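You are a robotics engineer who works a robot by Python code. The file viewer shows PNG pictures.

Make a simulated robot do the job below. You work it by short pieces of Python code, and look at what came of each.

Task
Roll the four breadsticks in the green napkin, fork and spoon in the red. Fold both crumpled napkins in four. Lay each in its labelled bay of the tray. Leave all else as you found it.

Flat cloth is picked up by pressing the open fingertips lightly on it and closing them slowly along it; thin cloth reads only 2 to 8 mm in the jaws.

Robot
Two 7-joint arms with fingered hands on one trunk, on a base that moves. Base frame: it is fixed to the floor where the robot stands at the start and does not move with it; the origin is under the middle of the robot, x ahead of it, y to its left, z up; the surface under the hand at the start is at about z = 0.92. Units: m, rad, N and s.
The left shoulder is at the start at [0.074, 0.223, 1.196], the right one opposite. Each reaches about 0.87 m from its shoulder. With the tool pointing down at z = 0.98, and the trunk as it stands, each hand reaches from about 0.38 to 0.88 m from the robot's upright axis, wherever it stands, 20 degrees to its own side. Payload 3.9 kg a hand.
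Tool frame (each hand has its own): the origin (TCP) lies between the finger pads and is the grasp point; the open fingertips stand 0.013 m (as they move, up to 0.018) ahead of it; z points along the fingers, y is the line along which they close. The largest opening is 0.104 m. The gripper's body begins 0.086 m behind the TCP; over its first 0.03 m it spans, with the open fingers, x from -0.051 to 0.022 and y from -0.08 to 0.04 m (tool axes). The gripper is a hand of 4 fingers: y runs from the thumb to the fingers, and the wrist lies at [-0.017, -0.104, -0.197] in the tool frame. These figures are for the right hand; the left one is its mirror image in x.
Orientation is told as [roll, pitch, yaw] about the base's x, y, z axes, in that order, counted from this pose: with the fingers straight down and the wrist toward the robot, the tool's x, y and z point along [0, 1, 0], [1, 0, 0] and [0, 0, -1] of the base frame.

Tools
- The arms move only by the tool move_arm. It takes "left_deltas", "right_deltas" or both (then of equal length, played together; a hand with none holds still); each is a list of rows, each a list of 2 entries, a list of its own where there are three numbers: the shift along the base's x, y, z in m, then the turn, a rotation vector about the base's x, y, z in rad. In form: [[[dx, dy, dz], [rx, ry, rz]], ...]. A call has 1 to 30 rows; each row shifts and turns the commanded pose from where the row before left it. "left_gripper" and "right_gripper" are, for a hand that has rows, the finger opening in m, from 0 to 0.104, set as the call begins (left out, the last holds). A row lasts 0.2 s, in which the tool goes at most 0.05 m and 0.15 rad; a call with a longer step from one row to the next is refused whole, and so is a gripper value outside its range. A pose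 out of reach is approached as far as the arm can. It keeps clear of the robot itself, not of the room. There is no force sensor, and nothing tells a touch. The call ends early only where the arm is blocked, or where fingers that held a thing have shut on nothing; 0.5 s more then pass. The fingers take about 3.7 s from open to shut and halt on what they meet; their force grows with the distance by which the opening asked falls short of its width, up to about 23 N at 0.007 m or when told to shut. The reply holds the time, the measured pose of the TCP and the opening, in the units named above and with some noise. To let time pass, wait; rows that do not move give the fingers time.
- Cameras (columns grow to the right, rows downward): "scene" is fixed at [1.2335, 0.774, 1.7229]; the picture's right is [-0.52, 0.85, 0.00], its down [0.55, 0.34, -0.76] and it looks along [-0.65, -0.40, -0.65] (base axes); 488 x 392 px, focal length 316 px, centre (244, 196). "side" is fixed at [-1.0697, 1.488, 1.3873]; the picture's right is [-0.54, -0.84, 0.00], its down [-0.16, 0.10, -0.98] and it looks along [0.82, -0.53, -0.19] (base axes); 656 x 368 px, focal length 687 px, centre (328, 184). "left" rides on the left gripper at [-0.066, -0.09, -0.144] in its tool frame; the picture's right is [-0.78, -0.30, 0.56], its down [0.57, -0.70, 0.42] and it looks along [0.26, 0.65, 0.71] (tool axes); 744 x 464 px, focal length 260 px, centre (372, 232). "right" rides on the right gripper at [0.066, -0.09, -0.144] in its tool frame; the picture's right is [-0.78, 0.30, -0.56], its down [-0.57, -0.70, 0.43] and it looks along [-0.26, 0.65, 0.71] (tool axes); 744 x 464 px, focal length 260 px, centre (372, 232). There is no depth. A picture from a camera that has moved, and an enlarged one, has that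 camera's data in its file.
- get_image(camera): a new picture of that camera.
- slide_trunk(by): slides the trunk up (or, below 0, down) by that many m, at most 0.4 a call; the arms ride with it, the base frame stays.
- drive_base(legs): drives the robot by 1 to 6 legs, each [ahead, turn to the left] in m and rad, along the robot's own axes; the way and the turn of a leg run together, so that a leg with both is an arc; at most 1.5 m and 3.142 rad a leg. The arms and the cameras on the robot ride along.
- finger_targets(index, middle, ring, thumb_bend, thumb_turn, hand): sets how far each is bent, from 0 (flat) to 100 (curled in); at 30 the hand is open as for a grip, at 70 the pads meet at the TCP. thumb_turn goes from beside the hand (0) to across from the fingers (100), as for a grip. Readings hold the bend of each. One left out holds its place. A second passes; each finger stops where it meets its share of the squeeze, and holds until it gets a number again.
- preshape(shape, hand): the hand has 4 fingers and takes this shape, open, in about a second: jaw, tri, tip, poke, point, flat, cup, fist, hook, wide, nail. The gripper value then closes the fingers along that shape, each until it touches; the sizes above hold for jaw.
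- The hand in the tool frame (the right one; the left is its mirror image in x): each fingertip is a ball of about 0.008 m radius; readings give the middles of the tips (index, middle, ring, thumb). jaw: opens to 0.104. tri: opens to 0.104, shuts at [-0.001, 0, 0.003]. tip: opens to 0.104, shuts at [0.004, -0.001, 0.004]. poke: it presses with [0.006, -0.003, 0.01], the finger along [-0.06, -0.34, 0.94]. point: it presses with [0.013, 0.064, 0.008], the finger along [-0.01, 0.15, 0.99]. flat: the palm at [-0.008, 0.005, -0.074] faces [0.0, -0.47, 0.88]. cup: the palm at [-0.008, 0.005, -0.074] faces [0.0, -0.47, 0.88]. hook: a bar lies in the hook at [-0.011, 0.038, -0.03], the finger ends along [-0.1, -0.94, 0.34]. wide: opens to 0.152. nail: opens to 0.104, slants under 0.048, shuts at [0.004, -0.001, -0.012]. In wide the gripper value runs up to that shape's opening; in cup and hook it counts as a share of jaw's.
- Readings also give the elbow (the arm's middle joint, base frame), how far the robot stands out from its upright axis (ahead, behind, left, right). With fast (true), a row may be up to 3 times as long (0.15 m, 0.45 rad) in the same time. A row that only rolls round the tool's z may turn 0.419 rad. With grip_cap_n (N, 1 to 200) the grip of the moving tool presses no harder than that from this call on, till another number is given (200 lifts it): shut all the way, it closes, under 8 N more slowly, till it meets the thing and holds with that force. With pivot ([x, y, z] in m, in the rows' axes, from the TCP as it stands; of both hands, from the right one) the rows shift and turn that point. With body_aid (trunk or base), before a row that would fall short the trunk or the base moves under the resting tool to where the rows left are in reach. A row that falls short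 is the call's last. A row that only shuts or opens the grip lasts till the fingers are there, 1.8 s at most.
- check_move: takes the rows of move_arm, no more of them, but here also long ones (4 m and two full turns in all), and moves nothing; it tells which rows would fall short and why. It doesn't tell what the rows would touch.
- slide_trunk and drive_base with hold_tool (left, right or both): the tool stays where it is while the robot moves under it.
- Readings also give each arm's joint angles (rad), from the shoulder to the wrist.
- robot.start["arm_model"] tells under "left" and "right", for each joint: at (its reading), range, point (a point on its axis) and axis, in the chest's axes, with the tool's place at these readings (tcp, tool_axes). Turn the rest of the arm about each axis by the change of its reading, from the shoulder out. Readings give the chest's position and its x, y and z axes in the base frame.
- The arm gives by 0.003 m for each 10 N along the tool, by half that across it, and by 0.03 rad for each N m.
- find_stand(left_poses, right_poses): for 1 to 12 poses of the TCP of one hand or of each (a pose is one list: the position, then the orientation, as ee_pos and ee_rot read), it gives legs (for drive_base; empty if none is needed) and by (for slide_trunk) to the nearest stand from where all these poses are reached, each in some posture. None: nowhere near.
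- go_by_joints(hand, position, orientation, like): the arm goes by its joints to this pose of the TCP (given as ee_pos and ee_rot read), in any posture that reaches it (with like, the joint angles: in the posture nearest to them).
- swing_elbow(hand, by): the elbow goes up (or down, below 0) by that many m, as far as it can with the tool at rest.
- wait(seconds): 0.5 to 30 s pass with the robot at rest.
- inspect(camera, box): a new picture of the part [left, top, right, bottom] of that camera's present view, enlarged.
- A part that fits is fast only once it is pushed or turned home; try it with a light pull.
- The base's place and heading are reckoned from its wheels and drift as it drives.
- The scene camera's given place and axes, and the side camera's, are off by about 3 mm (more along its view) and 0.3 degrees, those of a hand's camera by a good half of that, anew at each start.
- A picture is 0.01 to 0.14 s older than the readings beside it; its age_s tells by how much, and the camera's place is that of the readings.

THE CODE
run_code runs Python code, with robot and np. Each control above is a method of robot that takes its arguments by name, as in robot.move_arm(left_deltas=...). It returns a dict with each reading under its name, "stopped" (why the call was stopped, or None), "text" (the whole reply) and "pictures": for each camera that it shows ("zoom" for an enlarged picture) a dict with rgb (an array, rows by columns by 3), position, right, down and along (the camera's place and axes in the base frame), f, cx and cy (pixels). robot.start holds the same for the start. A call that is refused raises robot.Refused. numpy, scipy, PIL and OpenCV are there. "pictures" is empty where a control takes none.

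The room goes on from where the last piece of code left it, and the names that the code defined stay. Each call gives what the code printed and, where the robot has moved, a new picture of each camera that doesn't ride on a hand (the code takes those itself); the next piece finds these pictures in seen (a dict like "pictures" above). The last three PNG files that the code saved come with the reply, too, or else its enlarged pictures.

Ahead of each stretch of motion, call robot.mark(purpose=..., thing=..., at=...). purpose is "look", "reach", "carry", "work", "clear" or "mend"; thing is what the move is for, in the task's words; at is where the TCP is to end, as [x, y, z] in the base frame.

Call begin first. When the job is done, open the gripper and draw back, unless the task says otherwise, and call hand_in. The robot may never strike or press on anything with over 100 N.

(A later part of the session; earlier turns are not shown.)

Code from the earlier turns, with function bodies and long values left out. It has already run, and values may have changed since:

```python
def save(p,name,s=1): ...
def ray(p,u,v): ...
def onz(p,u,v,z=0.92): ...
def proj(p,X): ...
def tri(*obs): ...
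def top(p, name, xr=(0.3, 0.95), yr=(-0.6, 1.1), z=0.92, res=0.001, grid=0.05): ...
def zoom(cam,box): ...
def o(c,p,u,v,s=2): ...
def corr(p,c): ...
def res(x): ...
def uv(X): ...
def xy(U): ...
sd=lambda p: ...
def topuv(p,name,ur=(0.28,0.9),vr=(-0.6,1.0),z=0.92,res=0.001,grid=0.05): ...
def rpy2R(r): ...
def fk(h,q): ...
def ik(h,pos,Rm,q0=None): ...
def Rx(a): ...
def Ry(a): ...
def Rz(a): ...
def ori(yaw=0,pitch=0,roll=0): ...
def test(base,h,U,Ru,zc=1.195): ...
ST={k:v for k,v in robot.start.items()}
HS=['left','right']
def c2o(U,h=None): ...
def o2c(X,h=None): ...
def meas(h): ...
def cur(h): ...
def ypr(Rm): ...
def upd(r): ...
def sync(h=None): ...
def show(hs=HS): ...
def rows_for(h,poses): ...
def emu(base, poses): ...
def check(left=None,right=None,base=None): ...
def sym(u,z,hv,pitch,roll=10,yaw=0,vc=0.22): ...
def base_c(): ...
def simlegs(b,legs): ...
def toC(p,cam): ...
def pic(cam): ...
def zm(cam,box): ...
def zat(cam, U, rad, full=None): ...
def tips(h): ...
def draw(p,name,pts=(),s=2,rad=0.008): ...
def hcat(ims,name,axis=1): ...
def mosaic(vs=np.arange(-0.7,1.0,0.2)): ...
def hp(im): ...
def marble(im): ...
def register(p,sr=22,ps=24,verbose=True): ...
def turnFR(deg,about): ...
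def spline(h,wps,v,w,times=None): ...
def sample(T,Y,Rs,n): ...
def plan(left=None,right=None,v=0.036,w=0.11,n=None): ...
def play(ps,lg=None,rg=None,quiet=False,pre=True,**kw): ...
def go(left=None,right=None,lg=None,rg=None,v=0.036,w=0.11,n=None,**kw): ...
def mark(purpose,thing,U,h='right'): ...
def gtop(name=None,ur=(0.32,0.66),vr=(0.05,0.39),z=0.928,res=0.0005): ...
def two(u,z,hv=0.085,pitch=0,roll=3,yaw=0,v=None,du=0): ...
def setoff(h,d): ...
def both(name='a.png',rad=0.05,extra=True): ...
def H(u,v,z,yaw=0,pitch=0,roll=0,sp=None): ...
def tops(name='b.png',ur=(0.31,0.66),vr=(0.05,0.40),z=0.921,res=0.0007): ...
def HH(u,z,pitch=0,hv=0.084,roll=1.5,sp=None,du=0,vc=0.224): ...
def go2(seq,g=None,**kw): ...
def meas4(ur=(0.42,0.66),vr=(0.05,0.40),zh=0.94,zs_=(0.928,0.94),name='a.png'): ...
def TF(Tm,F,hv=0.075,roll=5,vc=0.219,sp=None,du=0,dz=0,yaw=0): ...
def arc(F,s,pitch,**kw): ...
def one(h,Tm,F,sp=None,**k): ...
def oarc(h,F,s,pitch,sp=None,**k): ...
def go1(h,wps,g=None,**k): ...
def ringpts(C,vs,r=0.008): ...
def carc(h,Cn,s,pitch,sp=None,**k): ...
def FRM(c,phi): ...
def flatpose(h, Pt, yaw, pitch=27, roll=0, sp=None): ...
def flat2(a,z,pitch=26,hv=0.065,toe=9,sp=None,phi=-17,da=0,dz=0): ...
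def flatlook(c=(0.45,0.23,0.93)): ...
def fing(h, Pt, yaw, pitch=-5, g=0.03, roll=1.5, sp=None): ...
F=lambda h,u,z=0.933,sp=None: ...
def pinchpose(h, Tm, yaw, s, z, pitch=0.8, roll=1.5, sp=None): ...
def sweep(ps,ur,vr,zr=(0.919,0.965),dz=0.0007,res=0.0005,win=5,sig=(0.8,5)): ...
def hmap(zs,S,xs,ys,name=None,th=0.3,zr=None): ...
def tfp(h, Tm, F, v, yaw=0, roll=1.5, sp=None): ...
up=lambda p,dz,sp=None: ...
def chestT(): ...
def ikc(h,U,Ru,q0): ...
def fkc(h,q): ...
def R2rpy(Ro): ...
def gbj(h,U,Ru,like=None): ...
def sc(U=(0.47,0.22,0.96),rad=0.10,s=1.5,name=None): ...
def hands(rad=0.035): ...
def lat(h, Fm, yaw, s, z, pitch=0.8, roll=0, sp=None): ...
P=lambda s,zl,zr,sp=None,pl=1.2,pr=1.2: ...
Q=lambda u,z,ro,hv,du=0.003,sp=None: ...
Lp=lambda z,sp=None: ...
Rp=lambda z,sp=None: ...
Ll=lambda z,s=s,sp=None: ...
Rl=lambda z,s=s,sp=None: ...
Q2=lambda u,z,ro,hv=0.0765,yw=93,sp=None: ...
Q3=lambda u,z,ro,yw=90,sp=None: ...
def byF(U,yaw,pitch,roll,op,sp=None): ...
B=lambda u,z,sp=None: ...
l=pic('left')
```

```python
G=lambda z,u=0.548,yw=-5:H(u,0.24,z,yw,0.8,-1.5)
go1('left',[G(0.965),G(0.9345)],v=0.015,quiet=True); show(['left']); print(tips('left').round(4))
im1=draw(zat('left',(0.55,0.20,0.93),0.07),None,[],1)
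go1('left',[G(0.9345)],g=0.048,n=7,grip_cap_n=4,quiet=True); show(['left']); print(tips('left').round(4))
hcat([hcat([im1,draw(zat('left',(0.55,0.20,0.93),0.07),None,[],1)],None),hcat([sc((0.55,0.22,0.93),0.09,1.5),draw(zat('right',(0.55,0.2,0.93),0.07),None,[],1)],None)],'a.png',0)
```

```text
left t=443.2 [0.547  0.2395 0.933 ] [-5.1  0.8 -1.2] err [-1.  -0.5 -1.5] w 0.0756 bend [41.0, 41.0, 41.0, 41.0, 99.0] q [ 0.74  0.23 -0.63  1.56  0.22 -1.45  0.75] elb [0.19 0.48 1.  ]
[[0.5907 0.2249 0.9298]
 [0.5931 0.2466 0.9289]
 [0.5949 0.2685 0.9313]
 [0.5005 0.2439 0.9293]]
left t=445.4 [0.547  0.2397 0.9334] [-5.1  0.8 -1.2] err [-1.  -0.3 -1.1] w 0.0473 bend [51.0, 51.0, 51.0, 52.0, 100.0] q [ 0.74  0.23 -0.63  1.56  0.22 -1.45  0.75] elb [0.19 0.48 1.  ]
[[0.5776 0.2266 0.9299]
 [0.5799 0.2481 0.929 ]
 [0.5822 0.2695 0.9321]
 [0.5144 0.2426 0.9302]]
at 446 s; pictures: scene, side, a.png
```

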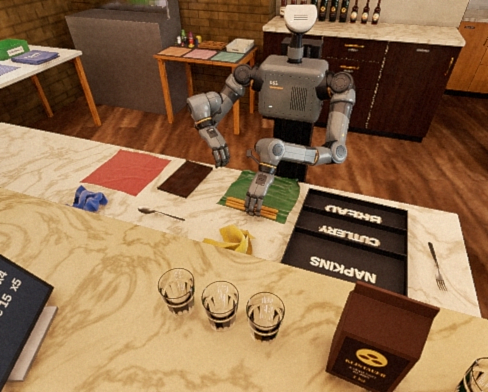

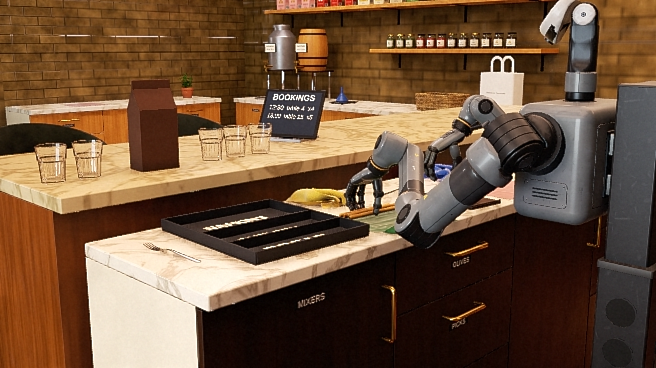

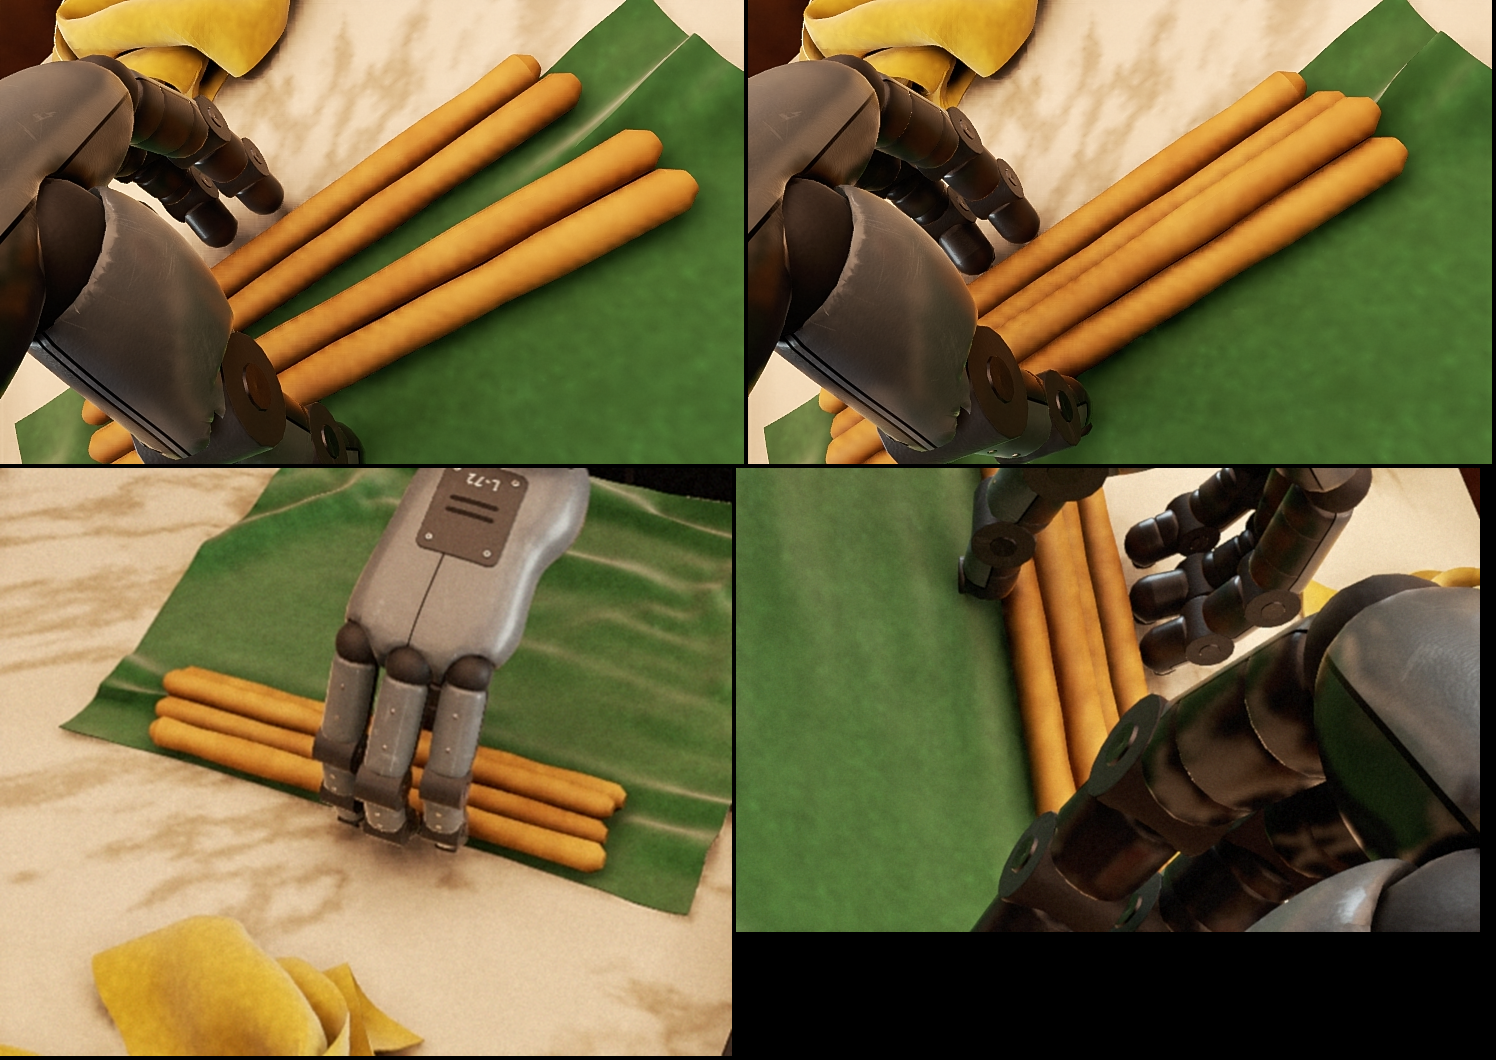

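```python
go1('left',[G(0.9345)],g=0.0,n=8,grip_cap_n=4,quiet=True); show(['left']); print(tips('left').round(4))
hcat([hcat([draw(zat('left',(0.55,0.20,0.93),0.07),None,[],1),sc((0.55,0.22,0.93),0.09,1.5)],None),hcat([draw(zat('side',(0.55,0.25,0.93),0.06),None,[],1.1),draw(zat('right',(0.55,0.24,0.93),0.05),None,[],1)],None)],'a.png',0)
```

```text
left t=452.1 [0.5469 0.2397 0.9343] [-5.3  0.8 -1.2] err [-1.1 -0.3 -0.2] w 0.0336 bend [58.0, 60.0, 62.0, 58.0, 100.0] q [ 0.74  0.23 -0.63  1.56  0.22 -1.45  0.75] elb [0.19 0.48 1.  ]
[[0.5697 0.2293 0.9317]
 [0.5688 0.249  0.9301]
 [0.5681 0.2681 0.9336]
 [0.5192 0.2415 0.9307]]
at 453 s; pictures: scene, side, a.png
```

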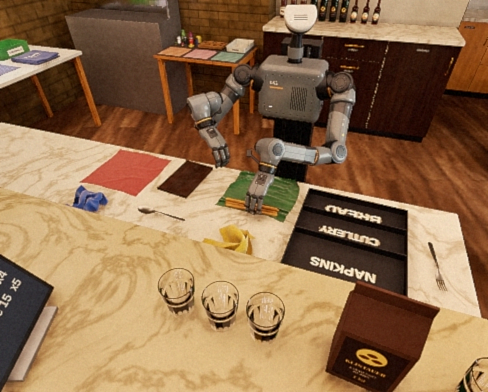

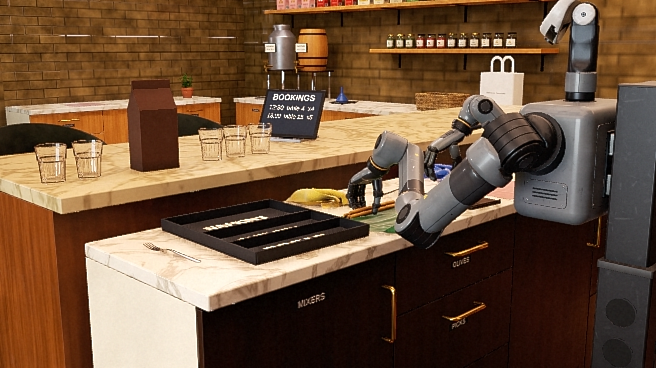

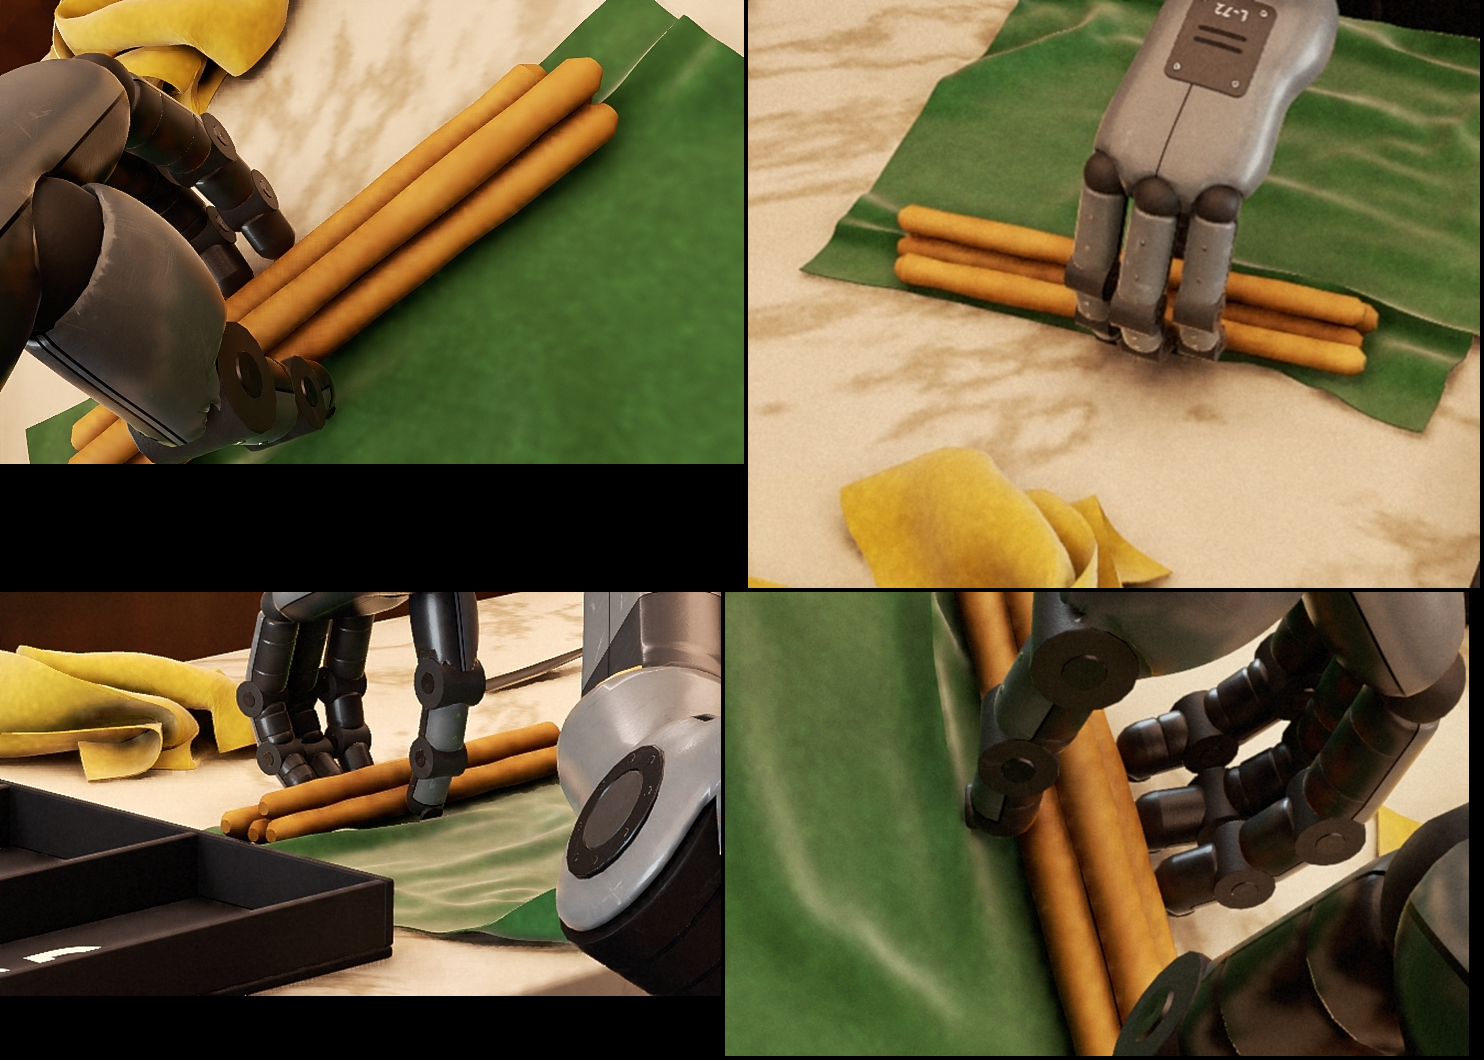

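```python
mark('carry','breadsticks',(0.495,0.245,0.935),'left')
go1('left',[G(0.947)],v=0.004,quiet=True); show(['left'])
hcat([hcat([draw(zat('left',(0.55,0.20,0.94),0.07),None,[],1),sc((0.55,0.22,0.93),0.09,1.5)],None),hcat([draw(zat('side',(0.55,0.25,0.93),0.06),None,[],1.1),draw(zat('right',(0.55,0.24,0.93),0.05),None,[],1)],None)],'a.png',0)
meas4((0.48,0.62),(0.06,0.40),0.94,(0.921,0.94),'b.png')
```

```text
left t=454.0 [0.5476 0.2401 0.9462] [-5.1  0.8 -1.2] err [-0.4  0.1 -0.8] w 0.0236 bend [59.0, 64.0, 65.0, 60.0, 100.0] q [ 0.76  0.23 -0.61  1.57  0.23 -1.48  0.74] elb [0.19 0.47 1.01]
at 455 s; pictures: scene, side, a.png, b.png
```

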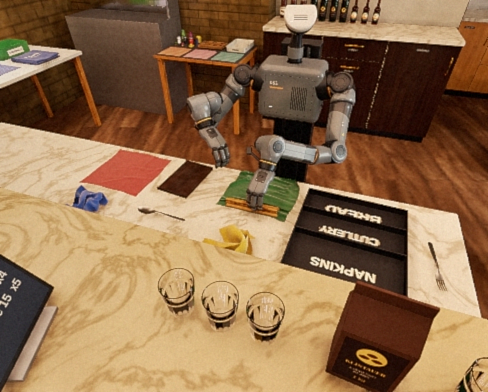

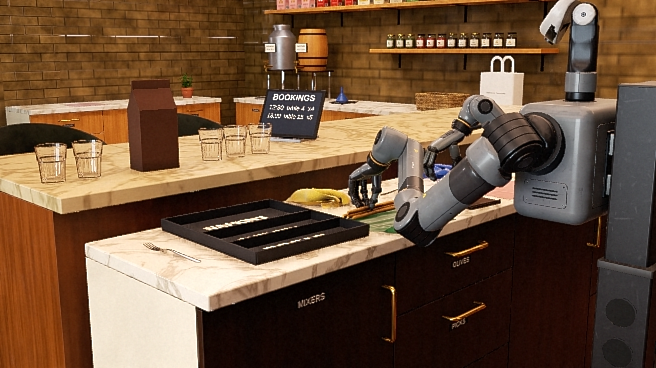

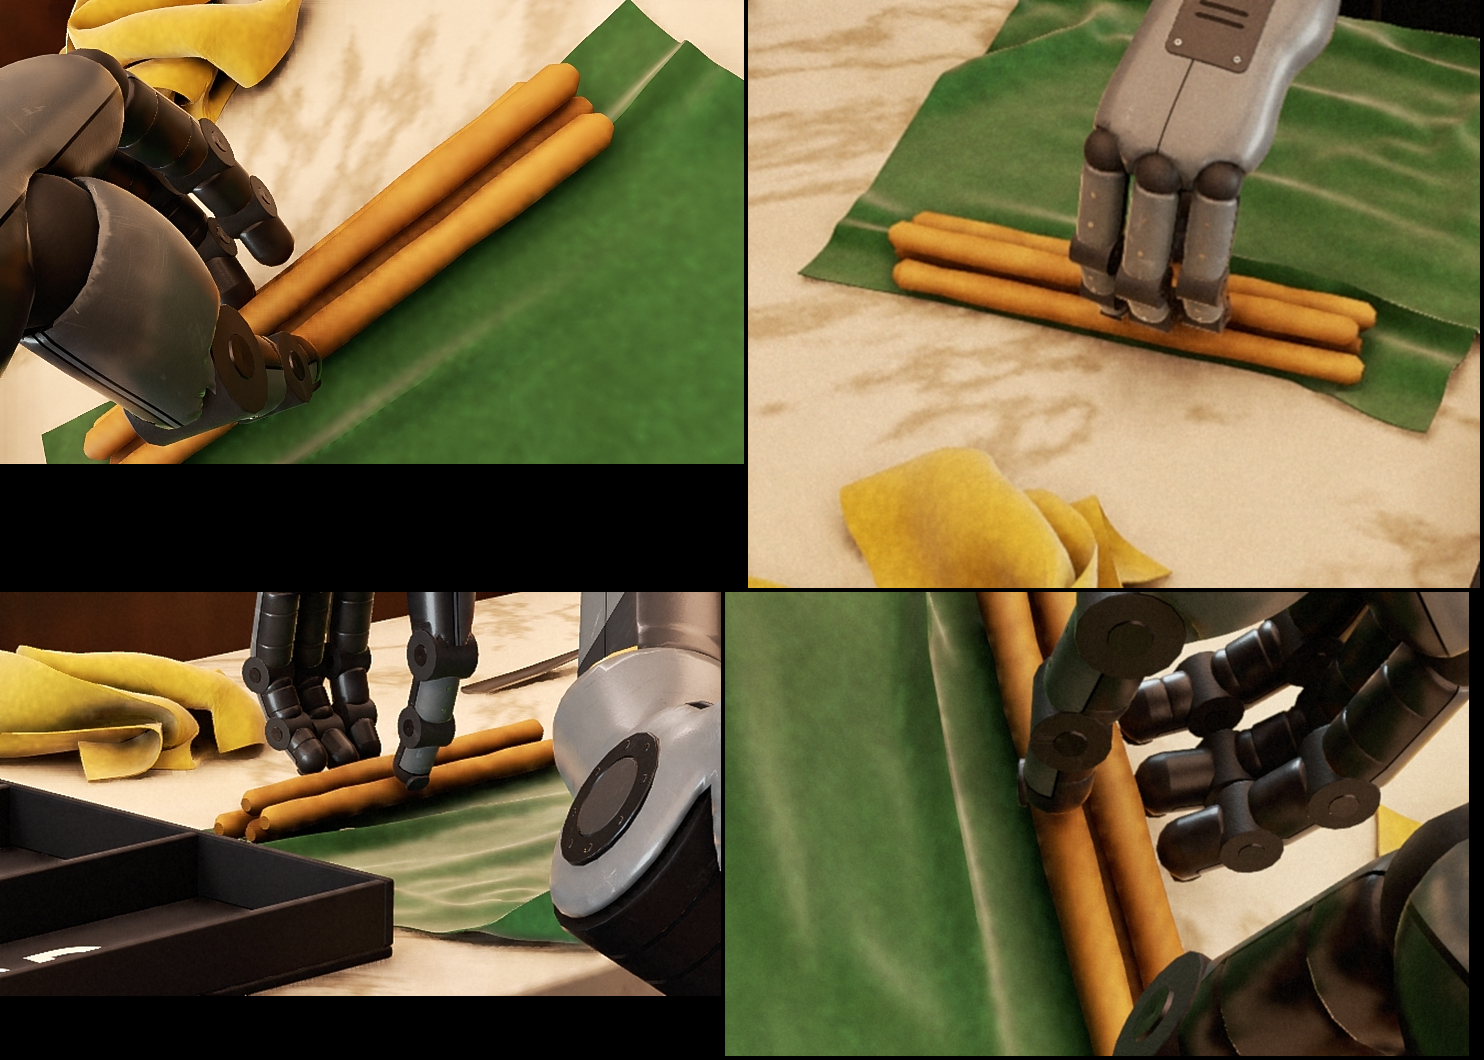

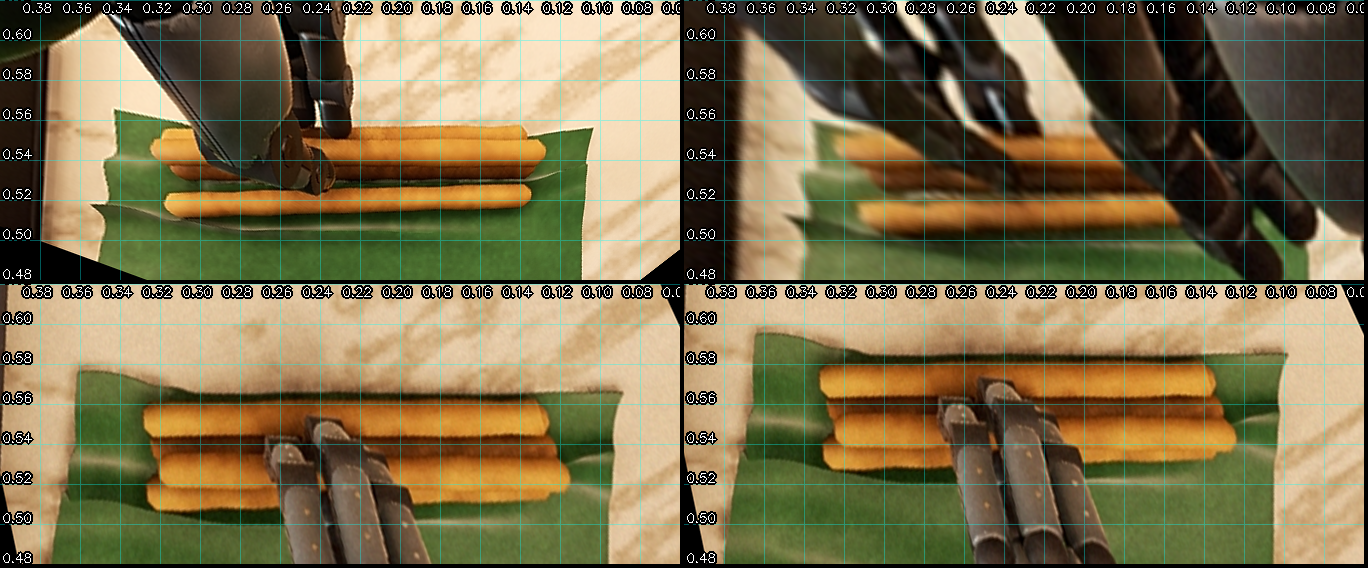

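```python
mark('reach','breadsticks',(0.512,0.13,0.935))
def byM(h,U,yaw,pitch,roll,y=0.045,sp=None):
    Rm=ori(yaw,pitch,roll); sx=-0.011 if h=='right' else 0.011
    p=np.array(U)-Rm@np.array([sx,y,0.004]); return H(p[0],p[1],p[2],yaw,pitch,roll,sp)
K=lambda z,sp=None:(byM('left',(0.557,0.343,z),8,-1,-4,sp=sp),byM('right',(0.555,0.113,z),-8,-1,4,sp=sp))
go1('left',[G(0.949)],g=0.06,n=4,quiet=True,grip_cap_n=20)
go([G(0.975),H(0.53,0.30,0.98,2,0,-3),K(0.962)[0]],[H(0.45,0.07,1.01,35,0,2),H(0.50,0.105,0.985,5,0,3),K(0.962)[1]],lg=0.074,rg=0.074,quiet=True)
try: r=upd(robot.finger_targets(index=28,thumb_bend=24,hand='both'))
except robot.Refused as e:
    print(e)
    for h in HS: r=upd(robot.finger_targets(index=28,thumb_bend=24,hand=h))
show(); print(tips('left').round(4)); print(tips('right').round(4))
meas4((0.46,0.62),(0.06,0.40),0.928,(0.921,0.928),'b.png')
l,r_=pic('left'),pic('right')
hcat([draw(zat('left',(0.55,0.31,0.93),0.06,l),None,[],1),draw(zat('right',(0.55,0.14,0.93),0.06,r_),None,[],1)],'a.png')
```

```text
name a hand and at least one of index, middle, ring, thumb_bend, thumb_turn, and nothing else
left t=463.0 [0.5134 0.3259 0.9667] [ 7.9 -0.9 -4. ] err [-0.6 -0.3 -0.8] w 0.1077 bend [31.0, 42.0, 42.0, 35.0, 99.0] q [ 0.61  0.33 -0.48  1.82  0.2  -1.66  0.84] elb [0.16 0.51 0.99]
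right t=463.0 [0.5114 0.1296 0.9671] [-8.1 -1.   4.2] err [-0.6 -0.2 -0.4] w 0.1053 bend [34.0, 42.0, 41.0, 34.0, 99.0] q [ 0.61  0.33 -0.5   1.83  0.2  -1.68  0.87] elb [ 0.17 -0.05  0.99]
[[0.5719 0.3223 0.9641]
 [0.5568 0.3428 0.9614]
 [0.5535 0.3644 0.9631]
 [0.4483 0.3185 0.9682]]
[[0.5671 0.134  0.9633]
 [0.5534 0.1125 0.9618]
 [0.5515 0.0896 0.9633]
 [0.448  0.1354 0.9685]]
at 463 s; pictures: scene, side, b.png, a.png
```

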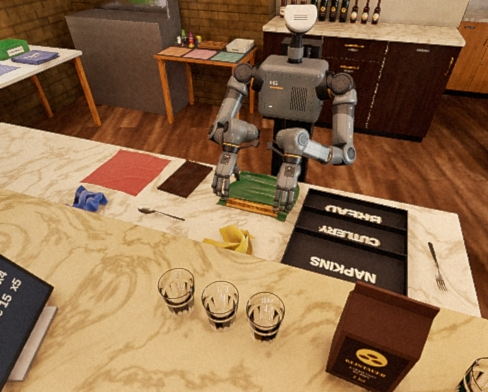

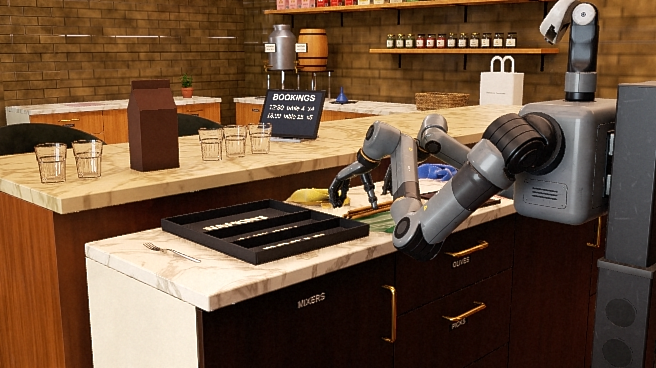

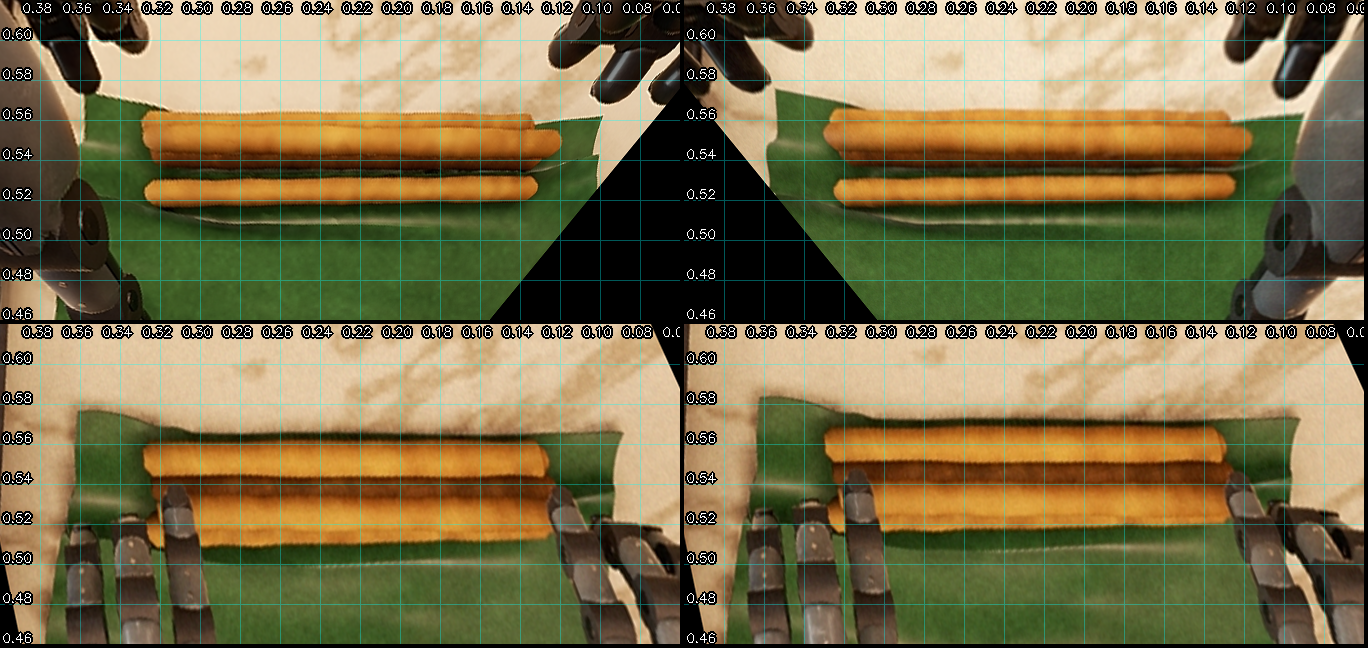

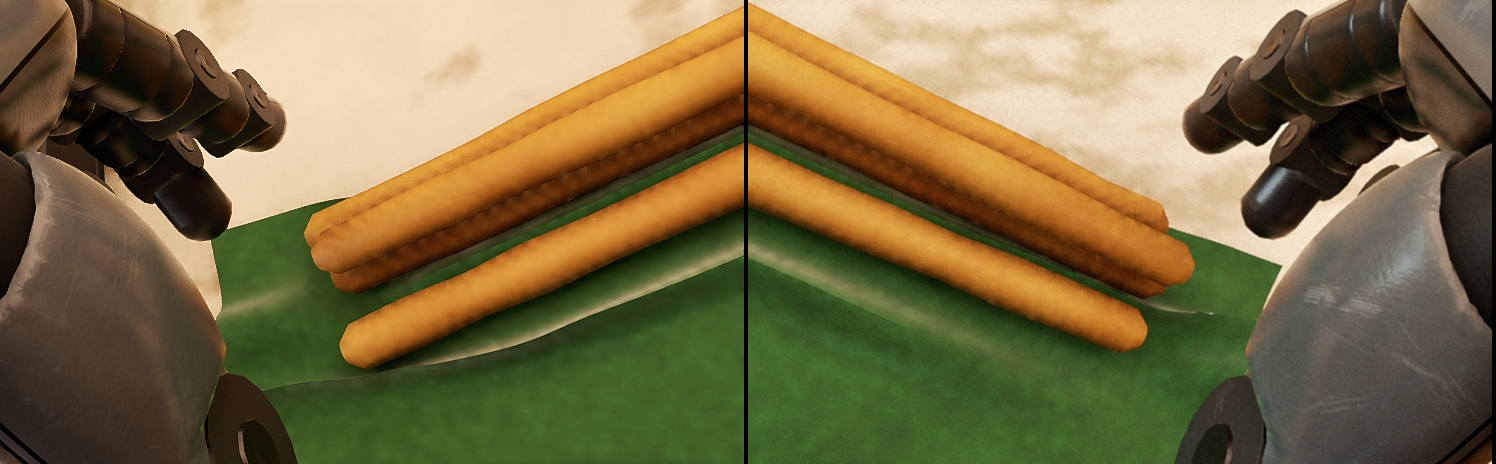

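```python
r=upd(robot.finger_targets(index=26,middle=45,ring=45,hand='right'))
print(tips('right').round(4))
K=lambda z,sp=None:(byM('left',(0.560,0.3375,z),8,-1,-4,sp=sp),byM('right',(0.559,0.1165,z),-8,-1,4,sp=sp))
go2([K(0.948)],quiet=True)
go2([K(0.9295)],v=0.008,quiet=True)
show(); print(tips('left').round(4)); print(tips('right').round(4))
l,r_=pic('left'),pic('right')
hcat([hcat([draw(zat('left',(0.55,0.32,0.93),0.04,l),None,[],1),draw(zat('right',(0.55,0.135,0.93),0.04,r_),None,[],1)],None),hcat([sc((0.55,0.31,0.93),0.06,1.5),sc((0.55,0.15,0.93),0.06,1.5)],None)],'a.png',0)
```

```text
[[0.5772 0.1322 0.9671]
 [0.5507 0.1134 0.9611]
 [0.5465 0.0912 0.9644]
 [0.448  0.1354 0.9685]]
left t=465.6 [0.5172 0.3205 0.9338] [ 8.  -0.9 -3.9] err [ 0.2 -0.1 -1.2] w 0.1079 bend [30.0, 42.0, 42.0, 35.0, 99.0] q [ 0.57  0.32 -0.52  1.77  0.17 -1.58  0.86] elb [0.15 0.51 0.98]
right t=465.6 [0.5162 0.1332 0.9348] [-8.1 -1.   4.2] err [ 0.1 -0.2 -0.2] w 0.1151 bend [26.0, 45.0, 45.0, 35.0, 99.0] q [ 0.58  0.33 -0.53  1.78  0.17 -1.6   0.88] elb [ 0.16 -0.05  0.98]
[[0.5766 0.3161 0.931 ]
 [0.5606 0.3375 0.9284]
 [0.5572 0.3591 0.9302]
 [0.4522 0.313  0.9353]]
[[0.582  0.1357 0.9348]
 [0.5555 0.117  0.9288]
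 [0.5513 0.0947 0.9321]
 [0.4528 0.1389 0.9362]]
at 466 s; pictures: scene, side, a.png
```

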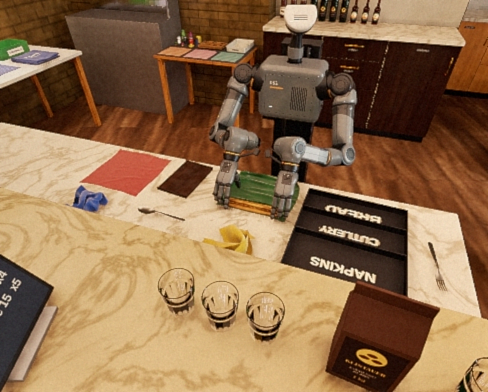

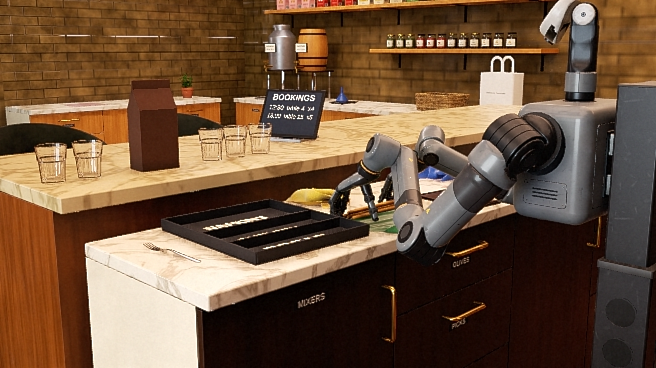

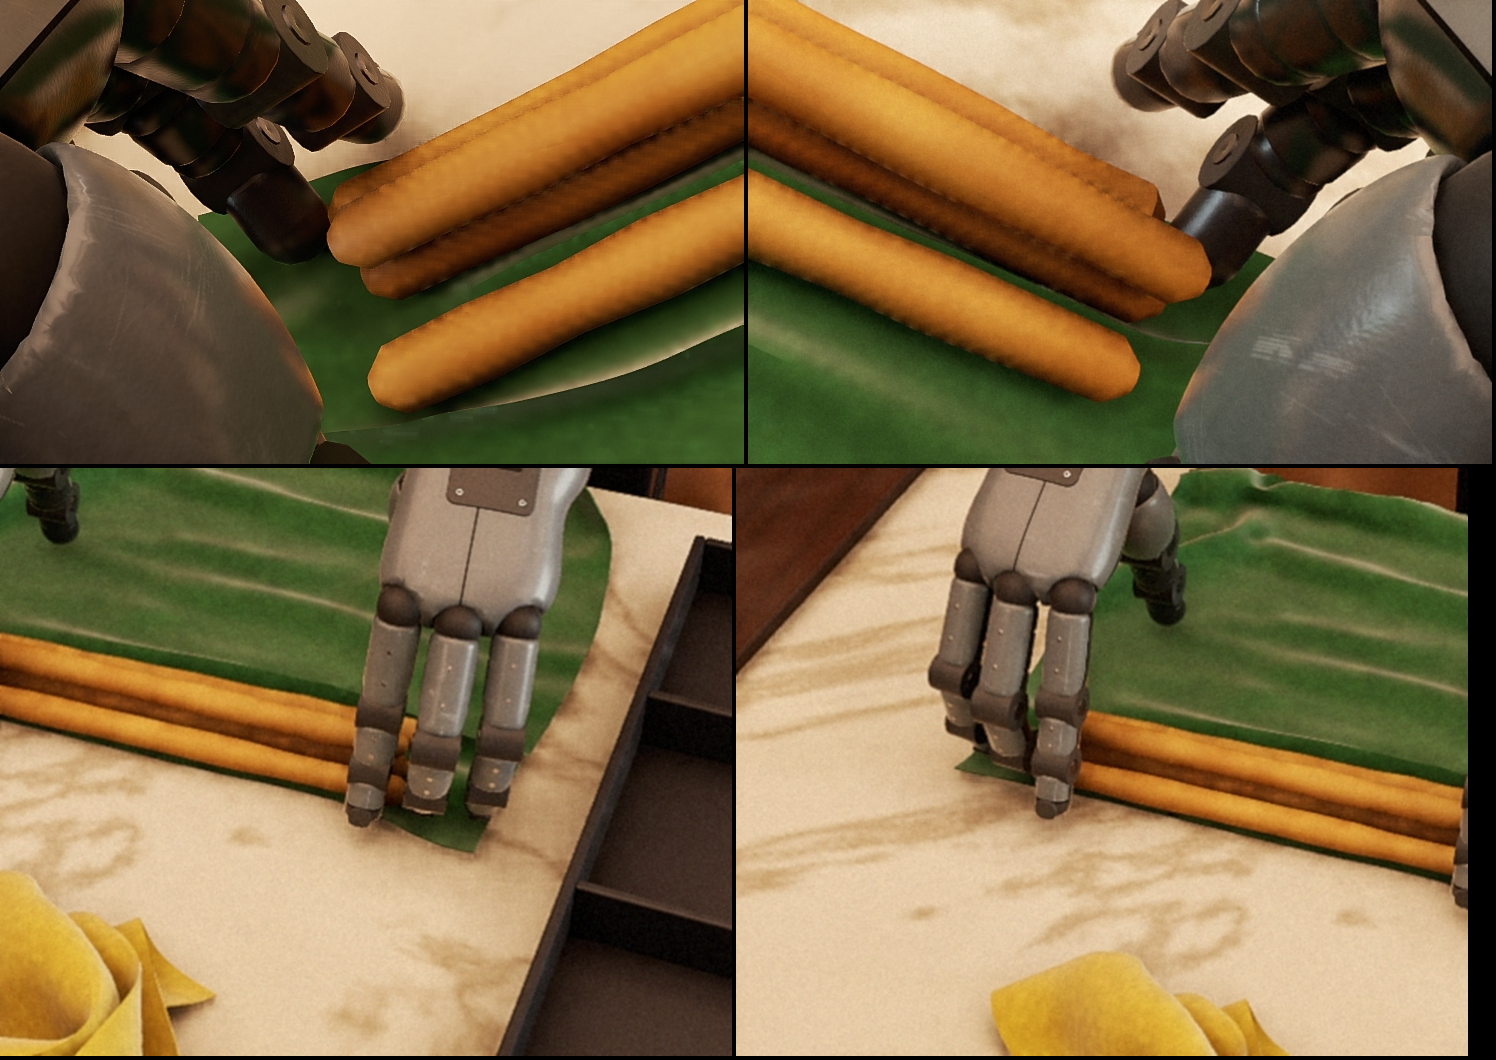

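```python
go2([K(0.927)],quiet=True); show()
mark('work','breadsticks',(0.516,0.133,0.933))
r=upd(robot.finger_targets(index=38,hand='right'))
r=upd(robot.finger_targets(index=45,hand='left'))
r=upd(robot.finger_targets(index=48,hand='right'))
show(); print(tips('left').round(4)); print(tips('right').round(4))
l,r_=pic('left'),pic('right')
hcat([hcat([draw(zat('left',(0.53,0.30,0.93),0.05,l),None,[],1),draw(zat('right',(0.53,0.15,0.93),0.05,r_),None,[],1)],None),hcat([sc((0.53,0.23,0.93),0.1,1.5),draw(zat('side',(0.53,0.25,0.93),0.06),None,[],1.1)],None)],'a.png',0)
```

```text
left t=466.2 [0.5165 0.3201 0.9324] [ 7.9 -0.8 -3.9] err [-0.5 -0.6 -0.1] w 0.1081 bend [30.0, 42.0, 42.0, 35.0, 99.0] q [ 0.57  0.32 -0.52  1.77  0.16 -1.58  0.86] elb [0.15 0.51 0.98]
right t=466.2 [0.5153 0.1331 0.934 ] [-8.1 -0.7  4.2] err [-0.7 -0.3  1.5] w 0.1151 bend [26.0, 45.0, 45.0, 35.0, 99.0] q [ 0.57  0.33 -0.53  1.78  0.17 -1.59  0.88] elb [ 0.15 -0.05  0.98]
left t=469.6 [0.5166 0.3202 0.9323] [ 7.9 -0.7 -3.9] err [-0.4 -0.5 -0.2] w 0.1064 bend [32.0, 42.0, 42.0, 35.0, 99.0] q [ 0.57  0.32 -0.52  1.77  0.16 -1.58  0.86] elb [0.15 0.51 0.98]
right t=469.6 [0.5154 0.1329 0.9339] [-8.1 -0.7  4.2] err [-0.6 -0.4  1.4] w 0.087 bend [47.0, 45.0, 45.0, 35.0, 99.0] q [ 0.57  0.33 -0.53  1.78  0.17 -1.59  0.88] elb [ 0.15 -0.05  0.98]
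[[0.5733 0.315  0.9287]
 [0.5601 0.3371 0.9271]
 [0.5567 0.3587 0.9288]
 [0.4515 0.3127 0.9336]]
[[0.5535 0.1374 0.9303]
 [0.5547 0.1167 0.9281]
 [0.5505 0.0945 0.9314]
 [0.452  0.1387 0.935 ]]
at 470 s; pictures: scene, side, a.png
```

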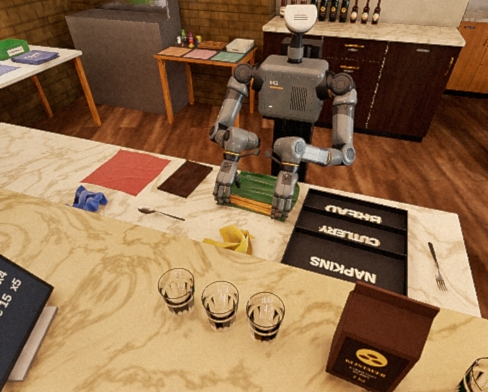

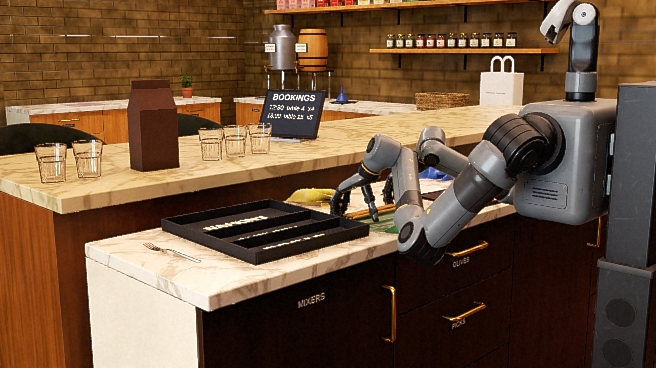

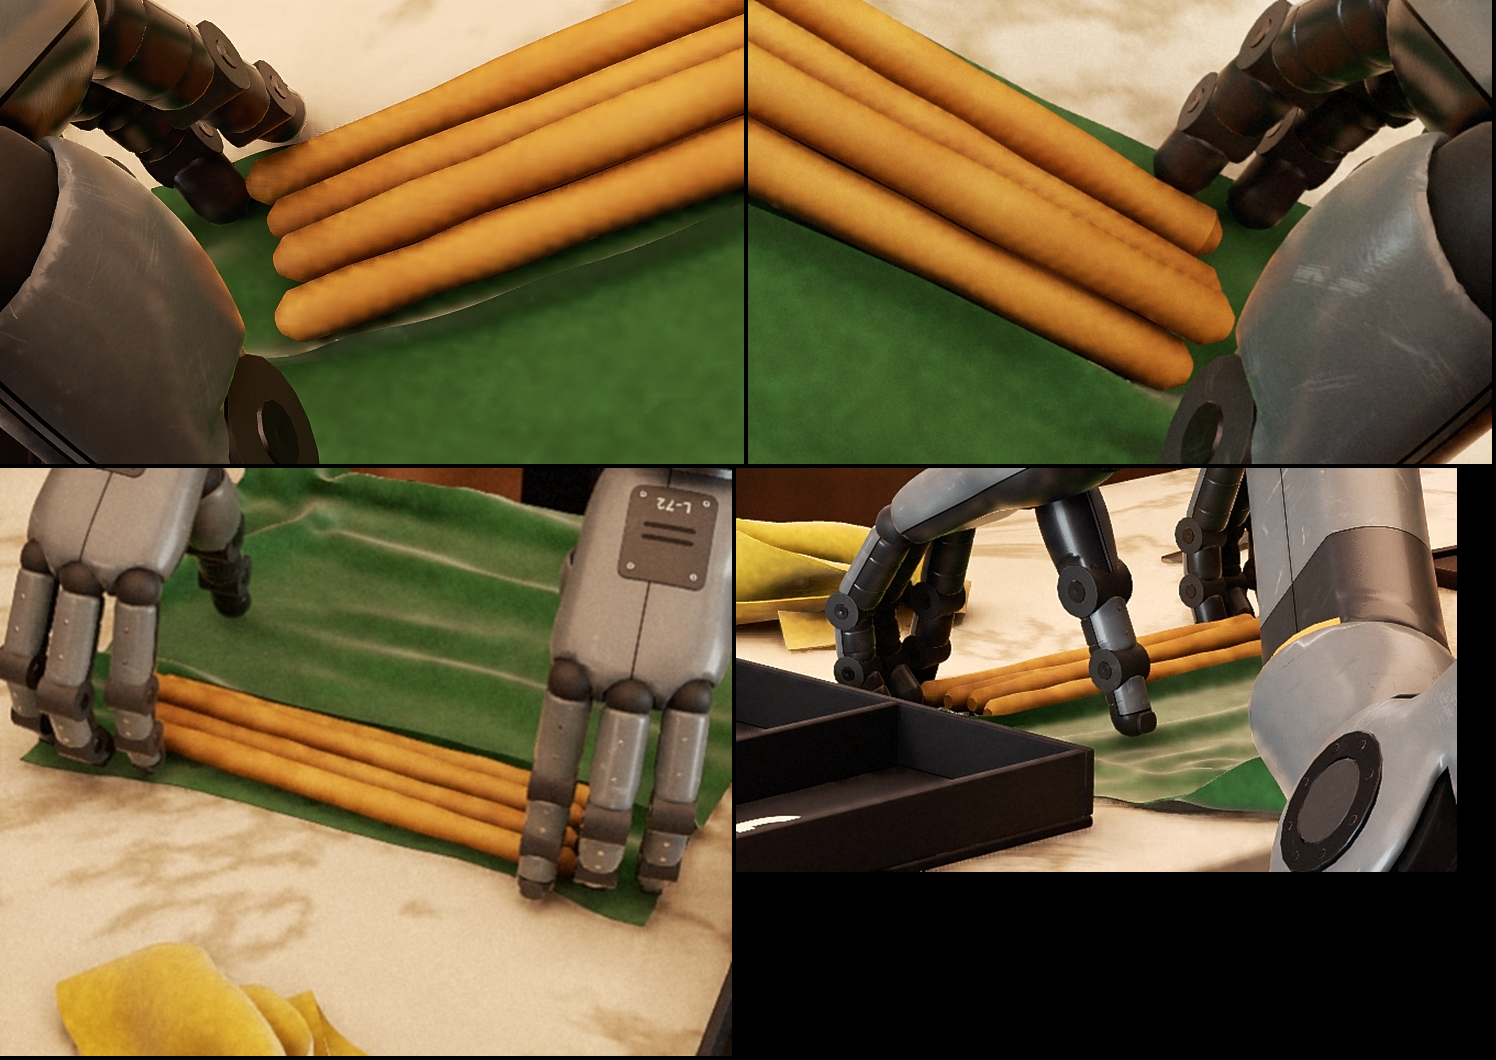

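```python
go1('left',[byM('left',(0.5605,0.340,0.9268),8,-1,-4)],quiet=True)
r=upd(robot.finger_targets(index=52,hand='left'))
show(); print(tips('left').round(4))
l,r_=pic('left'),pic('right')
hcat([hcat([draw(zat('left',(0.53,0.30,0.93),0.05,l),None,[],1),draw(zat('right',(0.53,0.15,0.93),0.05,r_),None,[],1)],None),hcat([sc((0.53,0.23,0.93),0.1,1.5),draw(zat('side',(0.53,0.25,0.93),0.06),None,[],1.1)],None)],'a.png',0)
```

```text
left t=474.7 [0.5167 0.3222 0.9325] [ 7.9 -0.7 -3.9] err [-0.8 -1.   0.2] w 0.0954 bend [40.0, 42.0, 42.0, 35.0, 99.0] q [ 0.57  0.32 -0.52  1.77  0.17 -1.58  0.86] elb [0.15 0.51 0.98]
right t=474.7 [0.5153 0.133  0.9339] [-8.1 -0.7  4.2] err [-0.7 -0.4  1.4] w 0.0863 bend [48.0, 45.0, 45.0, 35.0, 99.0] q [ 0.57  0.33 -0.53  1.78  0.17 -1.59  0.88] elb [ 0.15 -0.05  0.98]
[[0.5629 0.3171 0.9268]
 [0.5601 0.3391 0.9273]
 [0.5567 0.3607 0.929 ]
 [0.4516 0.3148 0.9338]]
at 475 s; pictures: scene, side, a.png
```

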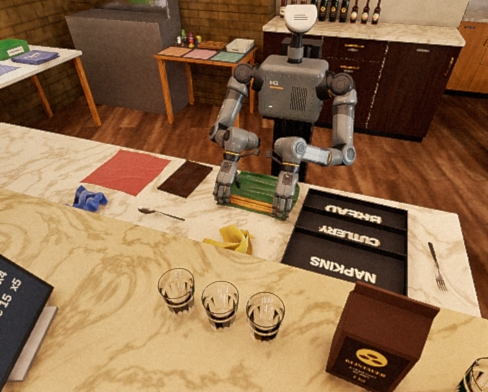

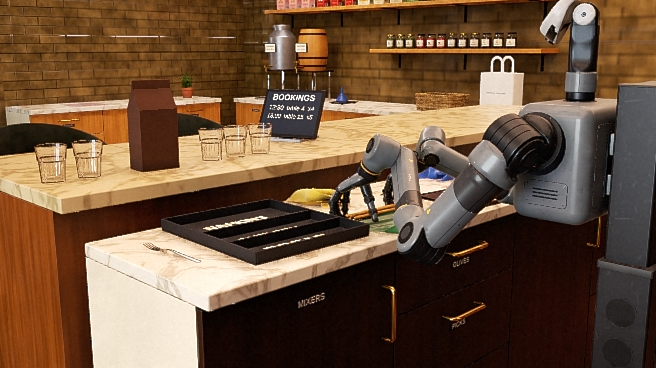

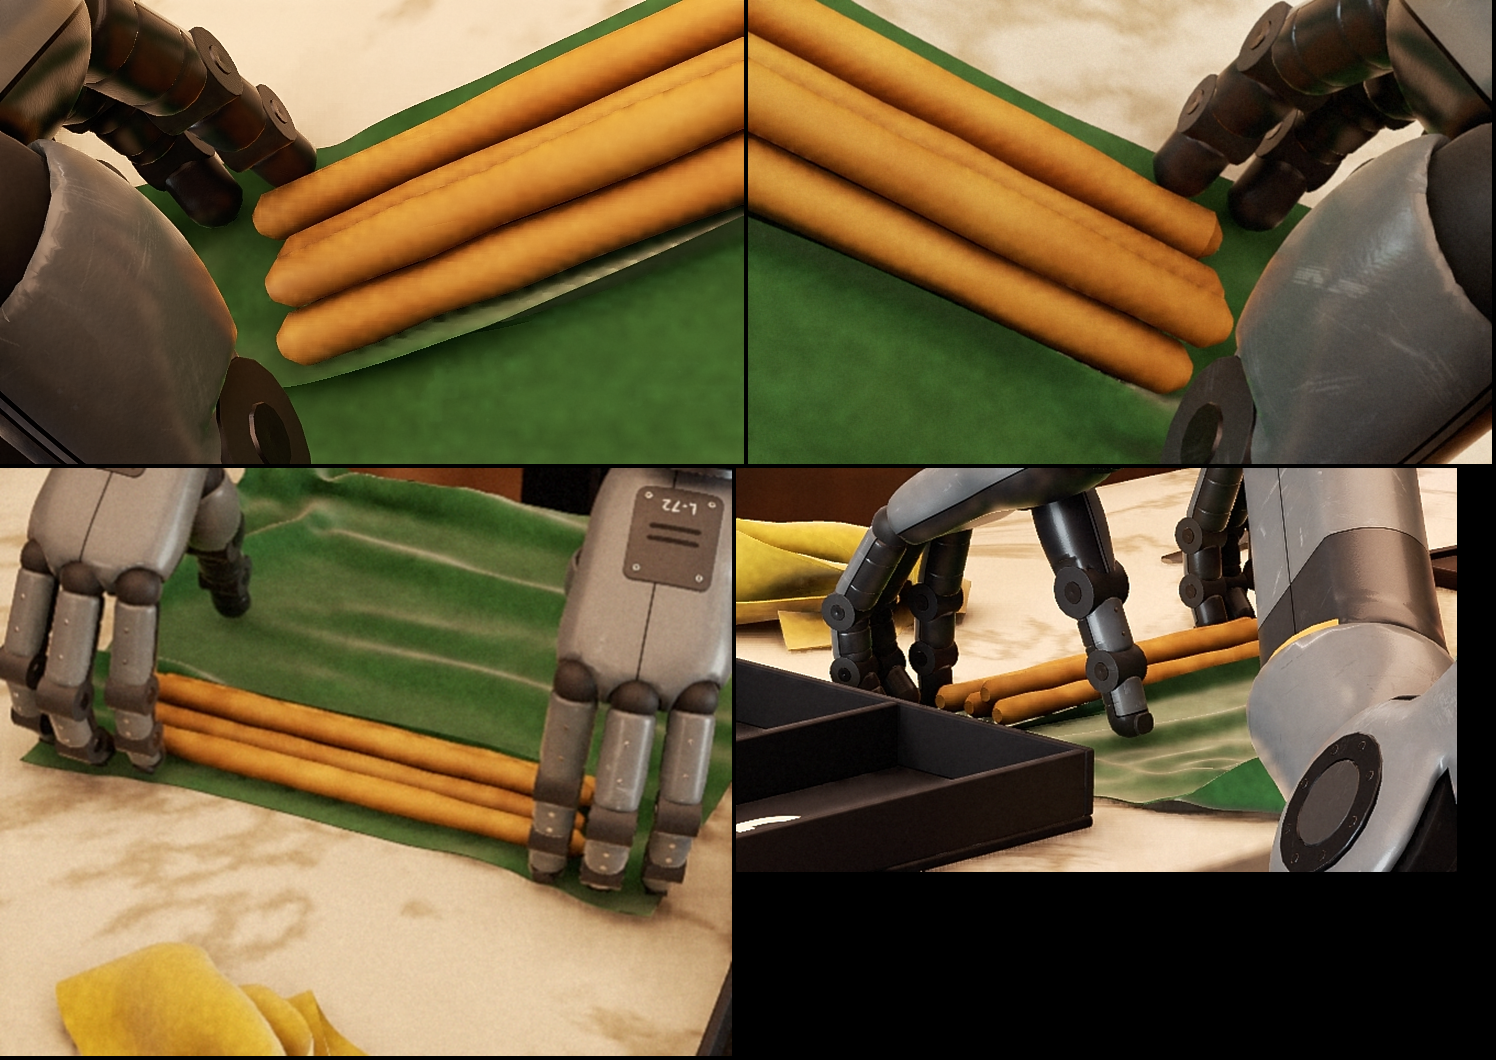

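```python
go1('left',[byM('left',(0.5605,0.340,0.9268),8,-4,-8.5)],quiet=True)
r=upd(robot.finger_targets(index=56,hand='left')); print(ST['left_bend'],tips('left')[:3].round(4))
r=upd(robot.finger_targets(index=62,hand='right')); print(ST['right_bend'],tips('right')[:3].round(4))
l,r_=pic('left'),pic('right')
hcat([hcat([draw(zat('left',(0.51,0.30,0.93),0.055,l),None,[],1),draw(zat('right',(0.51,0.15,0.93),0.055,r_),None,[],1)],None),hcat([sc((0.53,0.23,0.93),0.1,1.5),draw(zat('side',(0.53,0.25,0.93),0.06),None,[],1.1)],None)],'a.png',0)
```

```text
[55.0, 42.0, 42.0, 30.0, 99.0] [[0.544  0.3177 0.9321]
 [0.5602 0.3397 0.9277]
 [0.5567 0.3614 0.9279]]
[60.0, 45.0, 45.0, 35.0, 99.0] [[0.5366 0.1391 0.9299]
 [0.5547 0.1167 0.9281]
 [0.5505 0.0945 0.9314]]
at 478 s; pictures: scene, side, a.png
```

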